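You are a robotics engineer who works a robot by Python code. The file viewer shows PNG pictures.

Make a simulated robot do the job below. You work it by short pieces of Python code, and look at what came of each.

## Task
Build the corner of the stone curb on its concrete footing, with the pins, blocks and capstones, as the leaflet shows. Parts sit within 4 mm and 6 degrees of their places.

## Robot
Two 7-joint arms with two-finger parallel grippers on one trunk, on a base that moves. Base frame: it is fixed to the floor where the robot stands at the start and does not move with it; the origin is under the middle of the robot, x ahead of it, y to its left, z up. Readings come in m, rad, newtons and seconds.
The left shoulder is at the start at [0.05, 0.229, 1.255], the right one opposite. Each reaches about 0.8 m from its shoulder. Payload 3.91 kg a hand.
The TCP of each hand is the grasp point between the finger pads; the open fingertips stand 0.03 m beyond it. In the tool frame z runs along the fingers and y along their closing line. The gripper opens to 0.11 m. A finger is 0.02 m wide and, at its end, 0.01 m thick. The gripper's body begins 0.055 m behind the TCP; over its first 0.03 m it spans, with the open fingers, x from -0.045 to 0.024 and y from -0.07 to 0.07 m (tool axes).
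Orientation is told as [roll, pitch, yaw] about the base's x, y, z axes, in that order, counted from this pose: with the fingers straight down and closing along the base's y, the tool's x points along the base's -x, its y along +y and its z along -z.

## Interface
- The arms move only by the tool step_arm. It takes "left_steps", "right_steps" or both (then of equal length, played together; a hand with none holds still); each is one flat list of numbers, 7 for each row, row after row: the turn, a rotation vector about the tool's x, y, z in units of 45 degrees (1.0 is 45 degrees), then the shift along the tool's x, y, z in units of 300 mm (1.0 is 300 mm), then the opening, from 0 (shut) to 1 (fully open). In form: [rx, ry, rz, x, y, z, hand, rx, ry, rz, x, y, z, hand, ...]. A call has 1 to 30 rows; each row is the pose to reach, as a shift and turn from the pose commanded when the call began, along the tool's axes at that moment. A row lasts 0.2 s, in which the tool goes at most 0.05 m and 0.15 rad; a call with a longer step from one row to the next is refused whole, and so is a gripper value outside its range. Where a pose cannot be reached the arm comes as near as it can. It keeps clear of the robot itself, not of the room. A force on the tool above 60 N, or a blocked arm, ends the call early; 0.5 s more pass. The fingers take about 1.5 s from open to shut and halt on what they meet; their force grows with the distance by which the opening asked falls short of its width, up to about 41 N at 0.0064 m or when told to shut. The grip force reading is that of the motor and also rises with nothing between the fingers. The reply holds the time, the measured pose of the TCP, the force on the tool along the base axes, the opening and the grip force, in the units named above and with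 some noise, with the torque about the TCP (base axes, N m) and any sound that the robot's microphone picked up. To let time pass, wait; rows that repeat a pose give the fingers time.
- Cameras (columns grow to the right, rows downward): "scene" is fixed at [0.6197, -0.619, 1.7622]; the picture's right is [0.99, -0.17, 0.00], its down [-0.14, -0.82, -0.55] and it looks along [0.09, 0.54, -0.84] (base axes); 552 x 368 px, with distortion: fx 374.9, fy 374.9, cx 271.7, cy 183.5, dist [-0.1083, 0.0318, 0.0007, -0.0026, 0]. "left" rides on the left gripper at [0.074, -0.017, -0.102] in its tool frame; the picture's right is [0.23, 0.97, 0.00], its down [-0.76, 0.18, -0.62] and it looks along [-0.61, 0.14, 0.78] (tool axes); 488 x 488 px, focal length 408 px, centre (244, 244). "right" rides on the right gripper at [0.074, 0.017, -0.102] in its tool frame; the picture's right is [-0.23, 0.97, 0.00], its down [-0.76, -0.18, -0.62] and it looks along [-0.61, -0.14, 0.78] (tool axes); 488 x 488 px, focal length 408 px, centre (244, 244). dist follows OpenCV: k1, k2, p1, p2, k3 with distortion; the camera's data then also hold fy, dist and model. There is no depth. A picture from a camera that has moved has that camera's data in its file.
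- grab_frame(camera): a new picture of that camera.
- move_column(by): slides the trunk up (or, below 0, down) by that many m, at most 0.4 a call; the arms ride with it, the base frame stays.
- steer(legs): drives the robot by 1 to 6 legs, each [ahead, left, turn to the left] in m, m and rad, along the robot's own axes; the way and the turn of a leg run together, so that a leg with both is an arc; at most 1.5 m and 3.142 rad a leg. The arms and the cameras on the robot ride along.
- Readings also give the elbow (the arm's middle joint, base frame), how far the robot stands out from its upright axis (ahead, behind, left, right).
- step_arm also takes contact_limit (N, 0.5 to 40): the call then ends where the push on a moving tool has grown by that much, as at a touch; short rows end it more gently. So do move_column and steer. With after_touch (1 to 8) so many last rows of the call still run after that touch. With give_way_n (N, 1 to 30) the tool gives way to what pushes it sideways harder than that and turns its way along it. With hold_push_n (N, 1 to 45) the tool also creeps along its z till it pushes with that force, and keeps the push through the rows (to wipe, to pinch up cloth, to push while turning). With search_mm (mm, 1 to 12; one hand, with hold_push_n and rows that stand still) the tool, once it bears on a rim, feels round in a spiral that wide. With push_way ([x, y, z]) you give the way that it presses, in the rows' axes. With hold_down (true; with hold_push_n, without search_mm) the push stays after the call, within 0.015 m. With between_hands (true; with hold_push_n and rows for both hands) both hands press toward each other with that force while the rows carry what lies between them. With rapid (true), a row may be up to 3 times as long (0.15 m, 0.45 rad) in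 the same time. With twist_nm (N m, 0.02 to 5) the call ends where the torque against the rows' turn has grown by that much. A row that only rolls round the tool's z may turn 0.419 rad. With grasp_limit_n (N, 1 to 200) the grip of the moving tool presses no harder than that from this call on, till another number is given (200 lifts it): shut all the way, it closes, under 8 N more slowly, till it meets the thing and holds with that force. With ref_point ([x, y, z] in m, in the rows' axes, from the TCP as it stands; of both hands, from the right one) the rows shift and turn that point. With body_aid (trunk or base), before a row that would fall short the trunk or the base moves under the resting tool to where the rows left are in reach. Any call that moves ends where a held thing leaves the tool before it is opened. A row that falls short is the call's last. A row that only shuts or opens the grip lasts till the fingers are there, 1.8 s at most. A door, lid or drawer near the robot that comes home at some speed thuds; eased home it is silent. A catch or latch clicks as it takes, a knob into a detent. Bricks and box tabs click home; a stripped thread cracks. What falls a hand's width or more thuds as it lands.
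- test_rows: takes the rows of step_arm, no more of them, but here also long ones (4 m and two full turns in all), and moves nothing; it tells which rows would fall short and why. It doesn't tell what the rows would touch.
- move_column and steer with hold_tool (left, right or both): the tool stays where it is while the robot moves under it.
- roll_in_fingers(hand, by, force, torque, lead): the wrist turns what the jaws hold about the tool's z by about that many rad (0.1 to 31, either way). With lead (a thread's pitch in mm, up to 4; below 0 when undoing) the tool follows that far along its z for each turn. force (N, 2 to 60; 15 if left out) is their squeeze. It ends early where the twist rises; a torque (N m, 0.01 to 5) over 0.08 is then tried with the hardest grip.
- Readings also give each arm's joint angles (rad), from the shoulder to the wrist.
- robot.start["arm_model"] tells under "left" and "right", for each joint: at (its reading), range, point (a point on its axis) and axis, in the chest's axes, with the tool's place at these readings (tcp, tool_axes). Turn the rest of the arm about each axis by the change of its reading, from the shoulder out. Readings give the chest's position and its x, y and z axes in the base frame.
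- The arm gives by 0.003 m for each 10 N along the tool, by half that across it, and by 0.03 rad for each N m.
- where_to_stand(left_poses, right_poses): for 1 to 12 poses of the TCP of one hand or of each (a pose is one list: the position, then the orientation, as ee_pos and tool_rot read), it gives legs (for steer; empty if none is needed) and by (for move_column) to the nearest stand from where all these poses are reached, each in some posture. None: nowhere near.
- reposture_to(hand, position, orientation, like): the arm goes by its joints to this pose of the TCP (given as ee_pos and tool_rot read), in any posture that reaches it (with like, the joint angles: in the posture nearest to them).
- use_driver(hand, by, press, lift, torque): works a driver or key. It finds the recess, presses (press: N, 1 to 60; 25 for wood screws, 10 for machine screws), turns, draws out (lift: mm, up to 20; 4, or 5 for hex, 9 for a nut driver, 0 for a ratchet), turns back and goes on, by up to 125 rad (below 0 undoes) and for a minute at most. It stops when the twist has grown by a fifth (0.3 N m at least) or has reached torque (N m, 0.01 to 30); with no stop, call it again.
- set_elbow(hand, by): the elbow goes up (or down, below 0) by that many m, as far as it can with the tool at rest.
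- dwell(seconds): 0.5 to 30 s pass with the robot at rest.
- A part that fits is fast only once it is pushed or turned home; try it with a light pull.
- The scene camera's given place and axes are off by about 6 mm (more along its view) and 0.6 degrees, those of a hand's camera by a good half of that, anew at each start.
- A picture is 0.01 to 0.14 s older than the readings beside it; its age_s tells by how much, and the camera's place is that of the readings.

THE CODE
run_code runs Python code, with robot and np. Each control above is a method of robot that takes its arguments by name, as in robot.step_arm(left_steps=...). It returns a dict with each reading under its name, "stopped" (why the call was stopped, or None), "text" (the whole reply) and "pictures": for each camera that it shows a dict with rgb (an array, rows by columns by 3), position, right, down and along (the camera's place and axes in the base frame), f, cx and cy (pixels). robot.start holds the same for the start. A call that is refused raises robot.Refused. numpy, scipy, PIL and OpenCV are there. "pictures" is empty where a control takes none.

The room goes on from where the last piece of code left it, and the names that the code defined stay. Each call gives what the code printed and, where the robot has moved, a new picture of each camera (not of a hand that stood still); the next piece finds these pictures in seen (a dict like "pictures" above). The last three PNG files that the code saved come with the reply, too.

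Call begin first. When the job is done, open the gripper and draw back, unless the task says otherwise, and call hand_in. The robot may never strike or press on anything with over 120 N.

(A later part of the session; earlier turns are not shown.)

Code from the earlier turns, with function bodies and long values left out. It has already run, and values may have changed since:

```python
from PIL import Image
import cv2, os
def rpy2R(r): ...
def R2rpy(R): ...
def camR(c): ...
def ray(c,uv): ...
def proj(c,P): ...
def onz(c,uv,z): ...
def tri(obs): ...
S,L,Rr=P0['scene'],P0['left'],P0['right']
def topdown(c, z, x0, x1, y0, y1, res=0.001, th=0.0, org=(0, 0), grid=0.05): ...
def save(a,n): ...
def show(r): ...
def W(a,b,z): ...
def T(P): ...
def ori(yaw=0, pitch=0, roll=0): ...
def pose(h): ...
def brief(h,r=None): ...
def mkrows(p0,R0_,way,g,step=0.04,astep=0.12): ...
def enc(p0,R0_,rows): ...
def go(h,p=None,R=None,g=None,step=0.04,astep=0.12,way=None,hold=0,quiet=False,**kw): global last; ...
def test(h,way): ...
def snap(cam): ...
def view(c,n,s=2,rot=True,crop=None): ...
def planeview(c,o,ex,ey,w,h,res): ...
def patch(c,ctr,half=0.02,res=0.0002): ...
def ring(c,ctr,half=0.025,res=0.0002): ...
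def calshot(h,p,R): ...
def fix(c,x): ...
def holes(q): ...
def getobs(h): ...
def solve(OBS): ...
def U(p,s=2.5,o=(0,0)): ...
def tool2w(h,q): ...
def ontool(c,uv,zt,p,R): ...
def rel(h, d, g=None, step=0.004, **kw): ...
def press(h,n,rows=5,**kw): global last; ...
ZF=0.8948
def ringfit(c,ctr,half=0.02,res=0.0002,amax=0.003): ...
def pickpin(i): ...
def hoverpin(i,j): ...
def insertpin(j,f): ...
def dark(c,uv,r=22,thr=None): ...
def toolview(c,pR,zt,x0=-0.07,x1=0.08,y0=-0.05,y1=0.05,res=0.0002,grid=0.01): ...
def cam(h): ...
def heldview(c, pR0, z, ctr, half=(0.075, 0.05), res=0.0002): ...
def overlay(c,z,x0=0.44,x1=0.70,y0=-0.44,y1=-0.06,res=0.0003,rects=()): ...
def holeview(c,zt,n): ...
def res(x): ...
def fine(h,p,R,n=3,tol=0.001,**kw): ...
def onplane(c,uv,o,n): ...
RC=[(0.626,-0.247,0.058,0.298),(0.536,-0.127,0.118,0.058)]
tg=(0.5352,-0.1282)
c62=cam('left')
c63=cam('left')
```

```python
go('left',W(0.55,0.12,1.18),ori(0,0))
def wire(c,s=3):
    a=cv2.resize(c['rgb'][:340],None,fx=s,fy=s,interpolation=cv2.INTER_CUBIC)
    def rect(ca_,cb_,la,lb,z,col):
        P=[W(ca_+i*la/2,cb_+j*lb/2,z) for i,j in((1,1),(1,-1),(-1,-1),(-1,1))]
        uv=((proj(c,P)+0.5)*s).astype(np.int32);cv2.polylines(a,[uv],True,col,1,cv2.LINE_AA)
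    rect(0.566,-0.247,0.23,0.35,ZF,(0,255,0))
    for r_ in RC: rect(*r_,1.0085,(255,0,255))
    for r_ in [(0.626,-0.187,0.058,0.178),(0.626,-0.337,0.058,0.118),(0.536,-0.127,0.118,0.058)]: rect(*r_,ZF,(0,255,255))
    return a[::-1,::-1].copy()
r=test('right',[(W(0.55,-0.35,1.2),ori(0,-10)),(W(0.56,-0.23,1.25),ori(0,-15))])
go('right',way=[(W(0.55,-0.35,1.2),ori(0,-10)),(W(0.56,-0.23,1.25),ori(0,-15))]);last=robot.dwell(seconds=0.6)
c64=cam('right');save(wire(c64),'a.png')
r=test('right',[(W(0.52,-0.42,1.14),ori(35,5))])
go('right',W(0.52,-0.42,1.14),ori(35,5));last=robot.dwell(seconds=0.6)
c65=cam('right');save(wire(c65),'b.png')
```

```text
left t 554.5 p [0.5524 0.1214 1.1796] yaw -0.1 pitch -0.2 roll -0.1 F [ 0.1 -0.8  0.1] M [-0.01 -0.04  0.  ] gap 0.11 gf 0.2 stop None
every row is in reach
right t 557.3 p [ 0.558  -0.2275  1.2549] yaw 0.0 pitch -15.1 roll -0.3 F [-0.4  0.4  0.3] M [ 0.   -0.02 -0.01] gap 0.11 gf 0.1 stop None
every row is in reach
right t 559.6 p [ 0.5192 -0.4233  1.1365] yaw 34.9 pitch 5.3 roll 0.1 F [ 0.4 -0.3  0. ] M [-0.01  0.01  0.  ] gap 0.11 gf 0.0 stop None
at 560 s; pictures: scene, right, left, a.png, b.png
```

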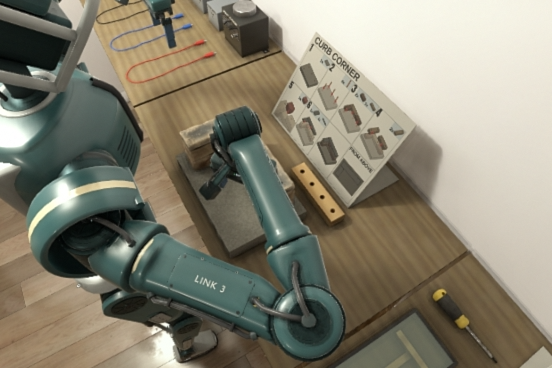

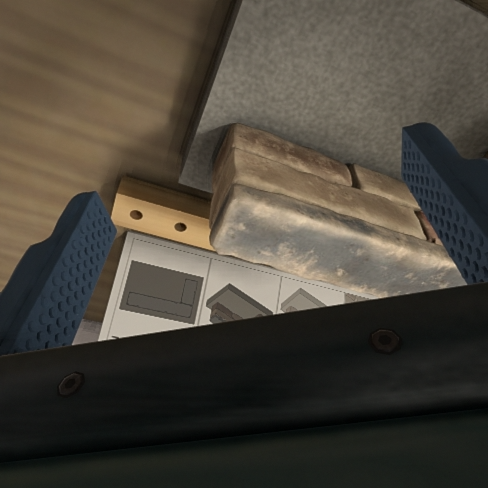

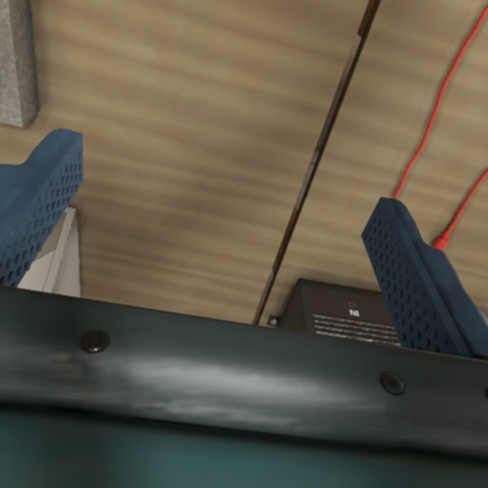

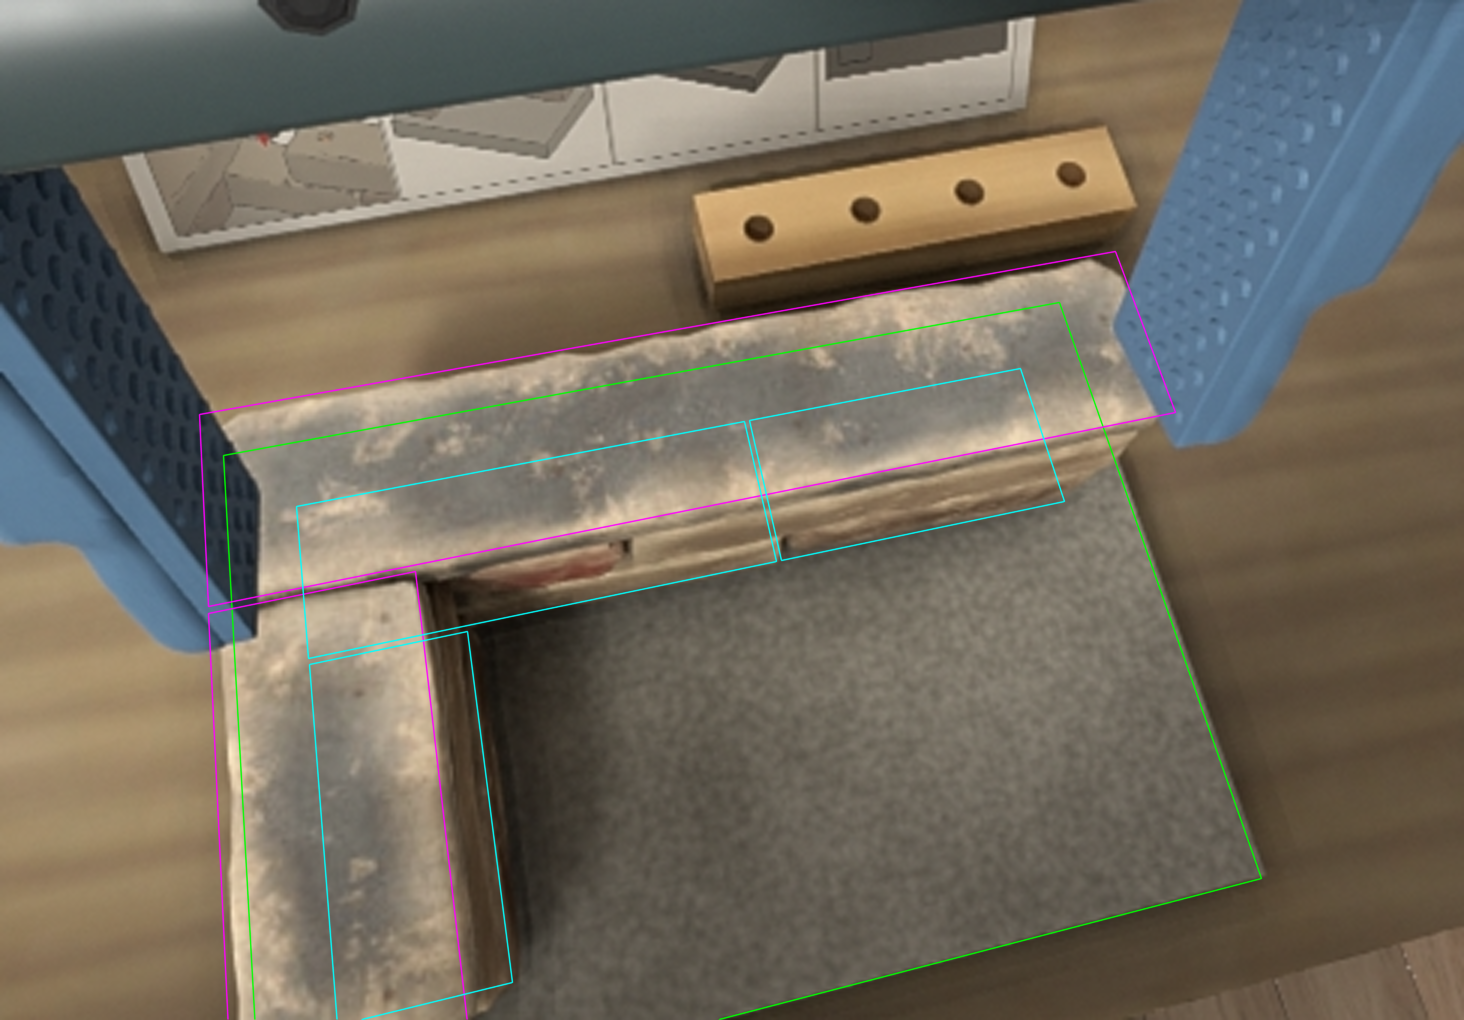

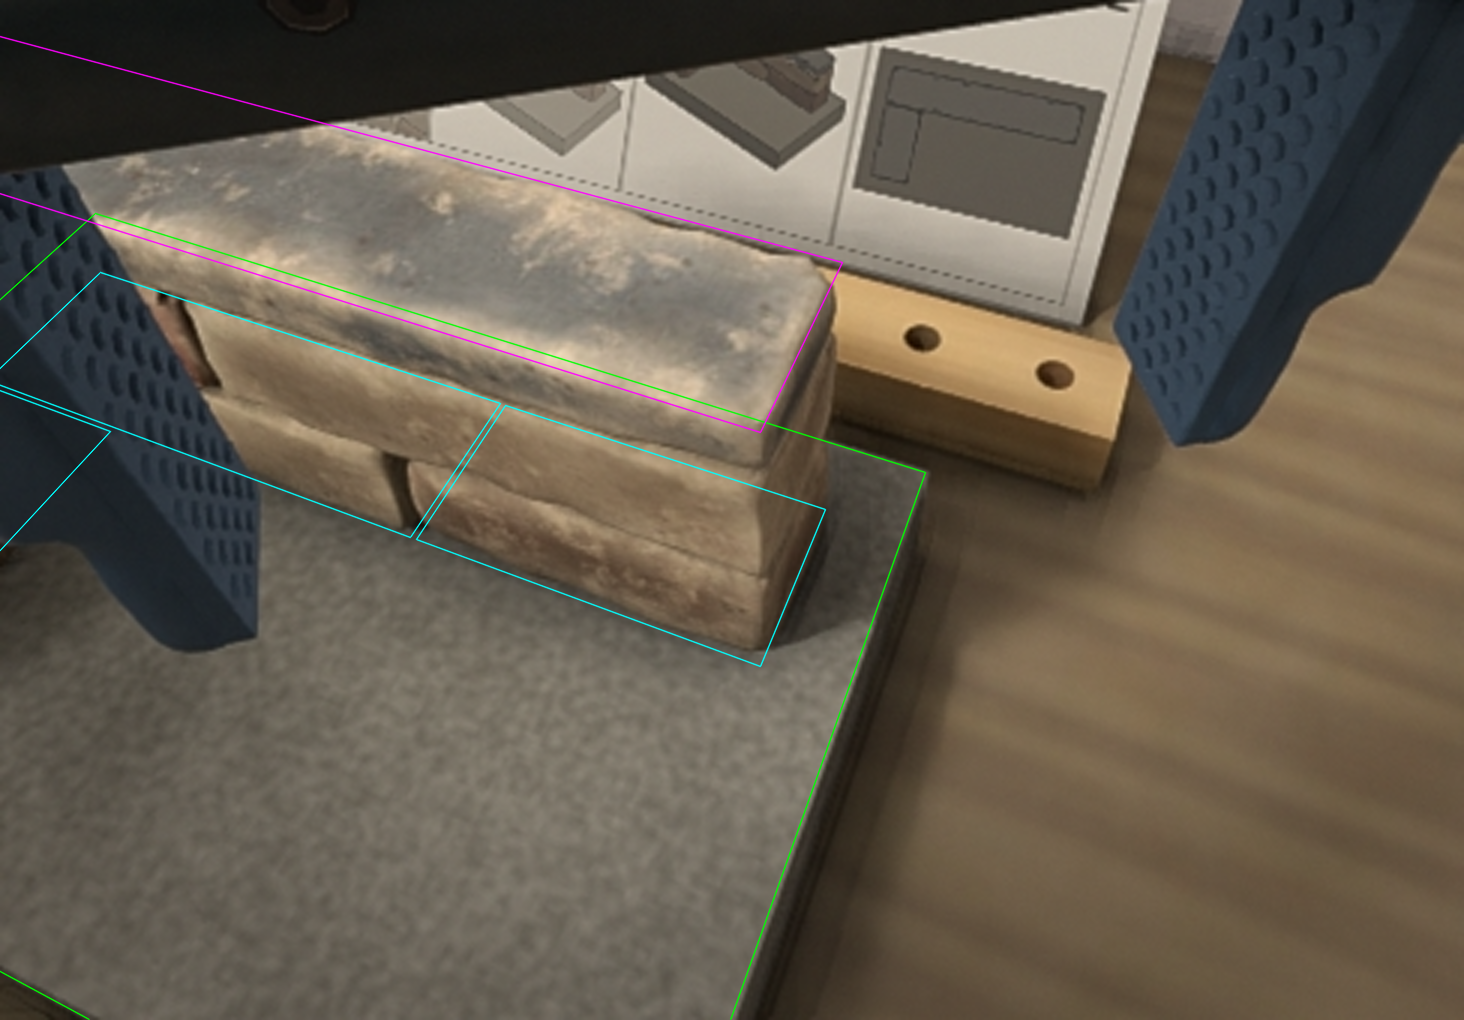

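```python
go('right',W(0.52,-0.62,1.2),ori(0,0))
last=robot.steer(legs=[[-0.15,0,0]]);print(last['stopped']);brief('left');brief('right')
last=robot.dwell(seconds=2)
s2=snap('scene')
Image.fromarray(np.hstack([S['rgb'][20:340,150:470],s2['rgb'][20:340,150:470]])).resize((1600,800),Image.LANCZOS).save('a.png')
```

```text
right t 561.8 p [ 0.5245 -0.6197  1.201 ] yaw 0.0 pitch -0.0 roll -0.1 F [ 0.  -0.5 -0.2] M [-0.03 -0.01 -0.01] gap 0.11 gf 0.0 stop None
None
left t 563.5 p [0.4026 0.1208 1.1788] yaw -0.3 pitch 0.1 roll -0.2 F [-0.2 -0.   0.2] M [ 0.02 -0.04  0.03] gap 0.11 gf 0.2 stop None
right t 563.5 p [ 0.3723 -0.6185  1.2   ] yaw 0.0 pitch -0.0 roll -0.2 F [ 0.1 -0.1  0.5] M [-0.02 -0.    0.01] gap 0.11 gf 0.2 stop None
at 565 s; pictures: scene, right, left, a.png
```

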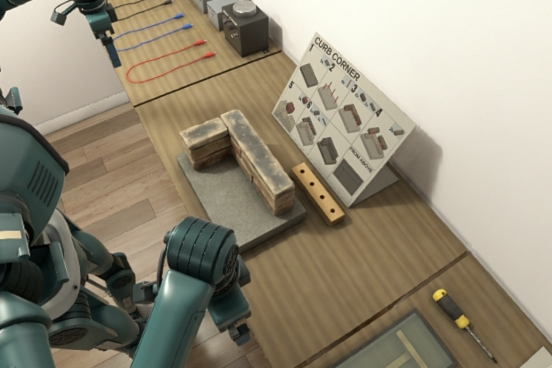

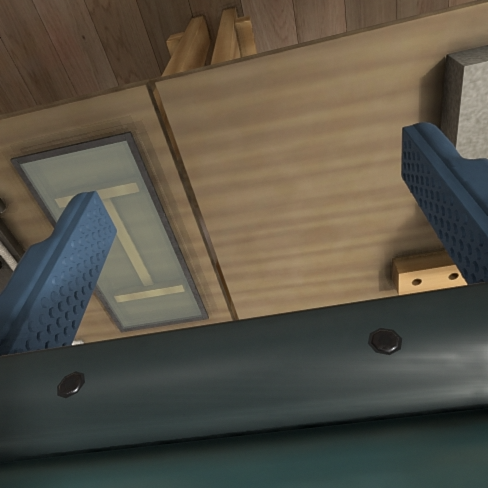

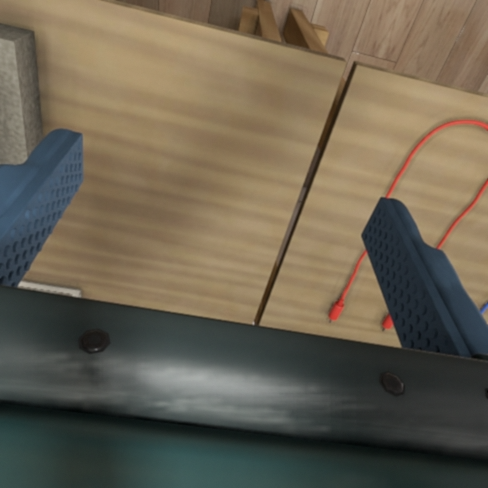

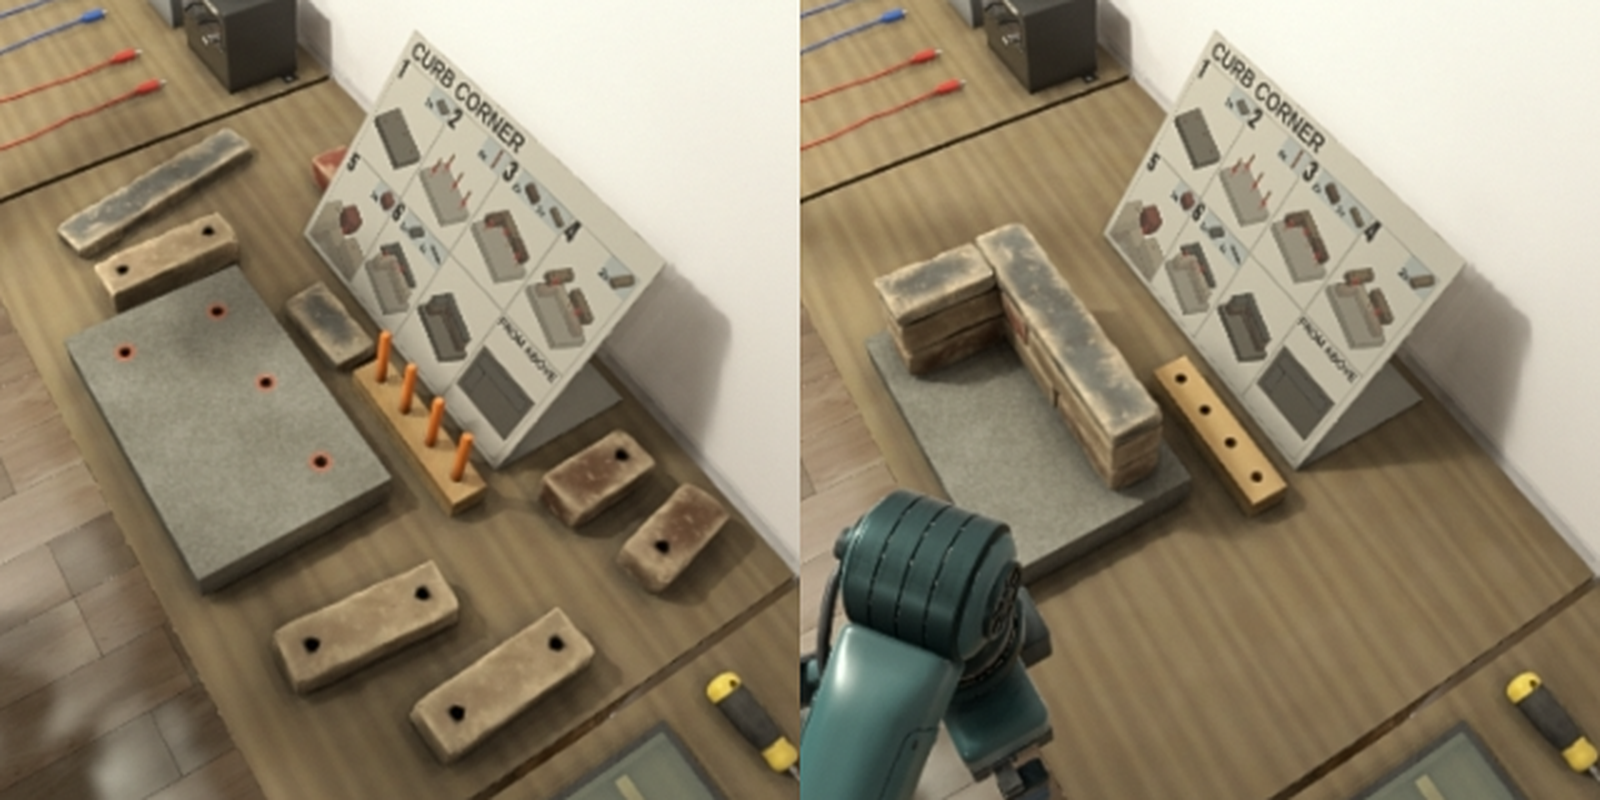

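Request:
hand_in()

```text
Handed in.
```

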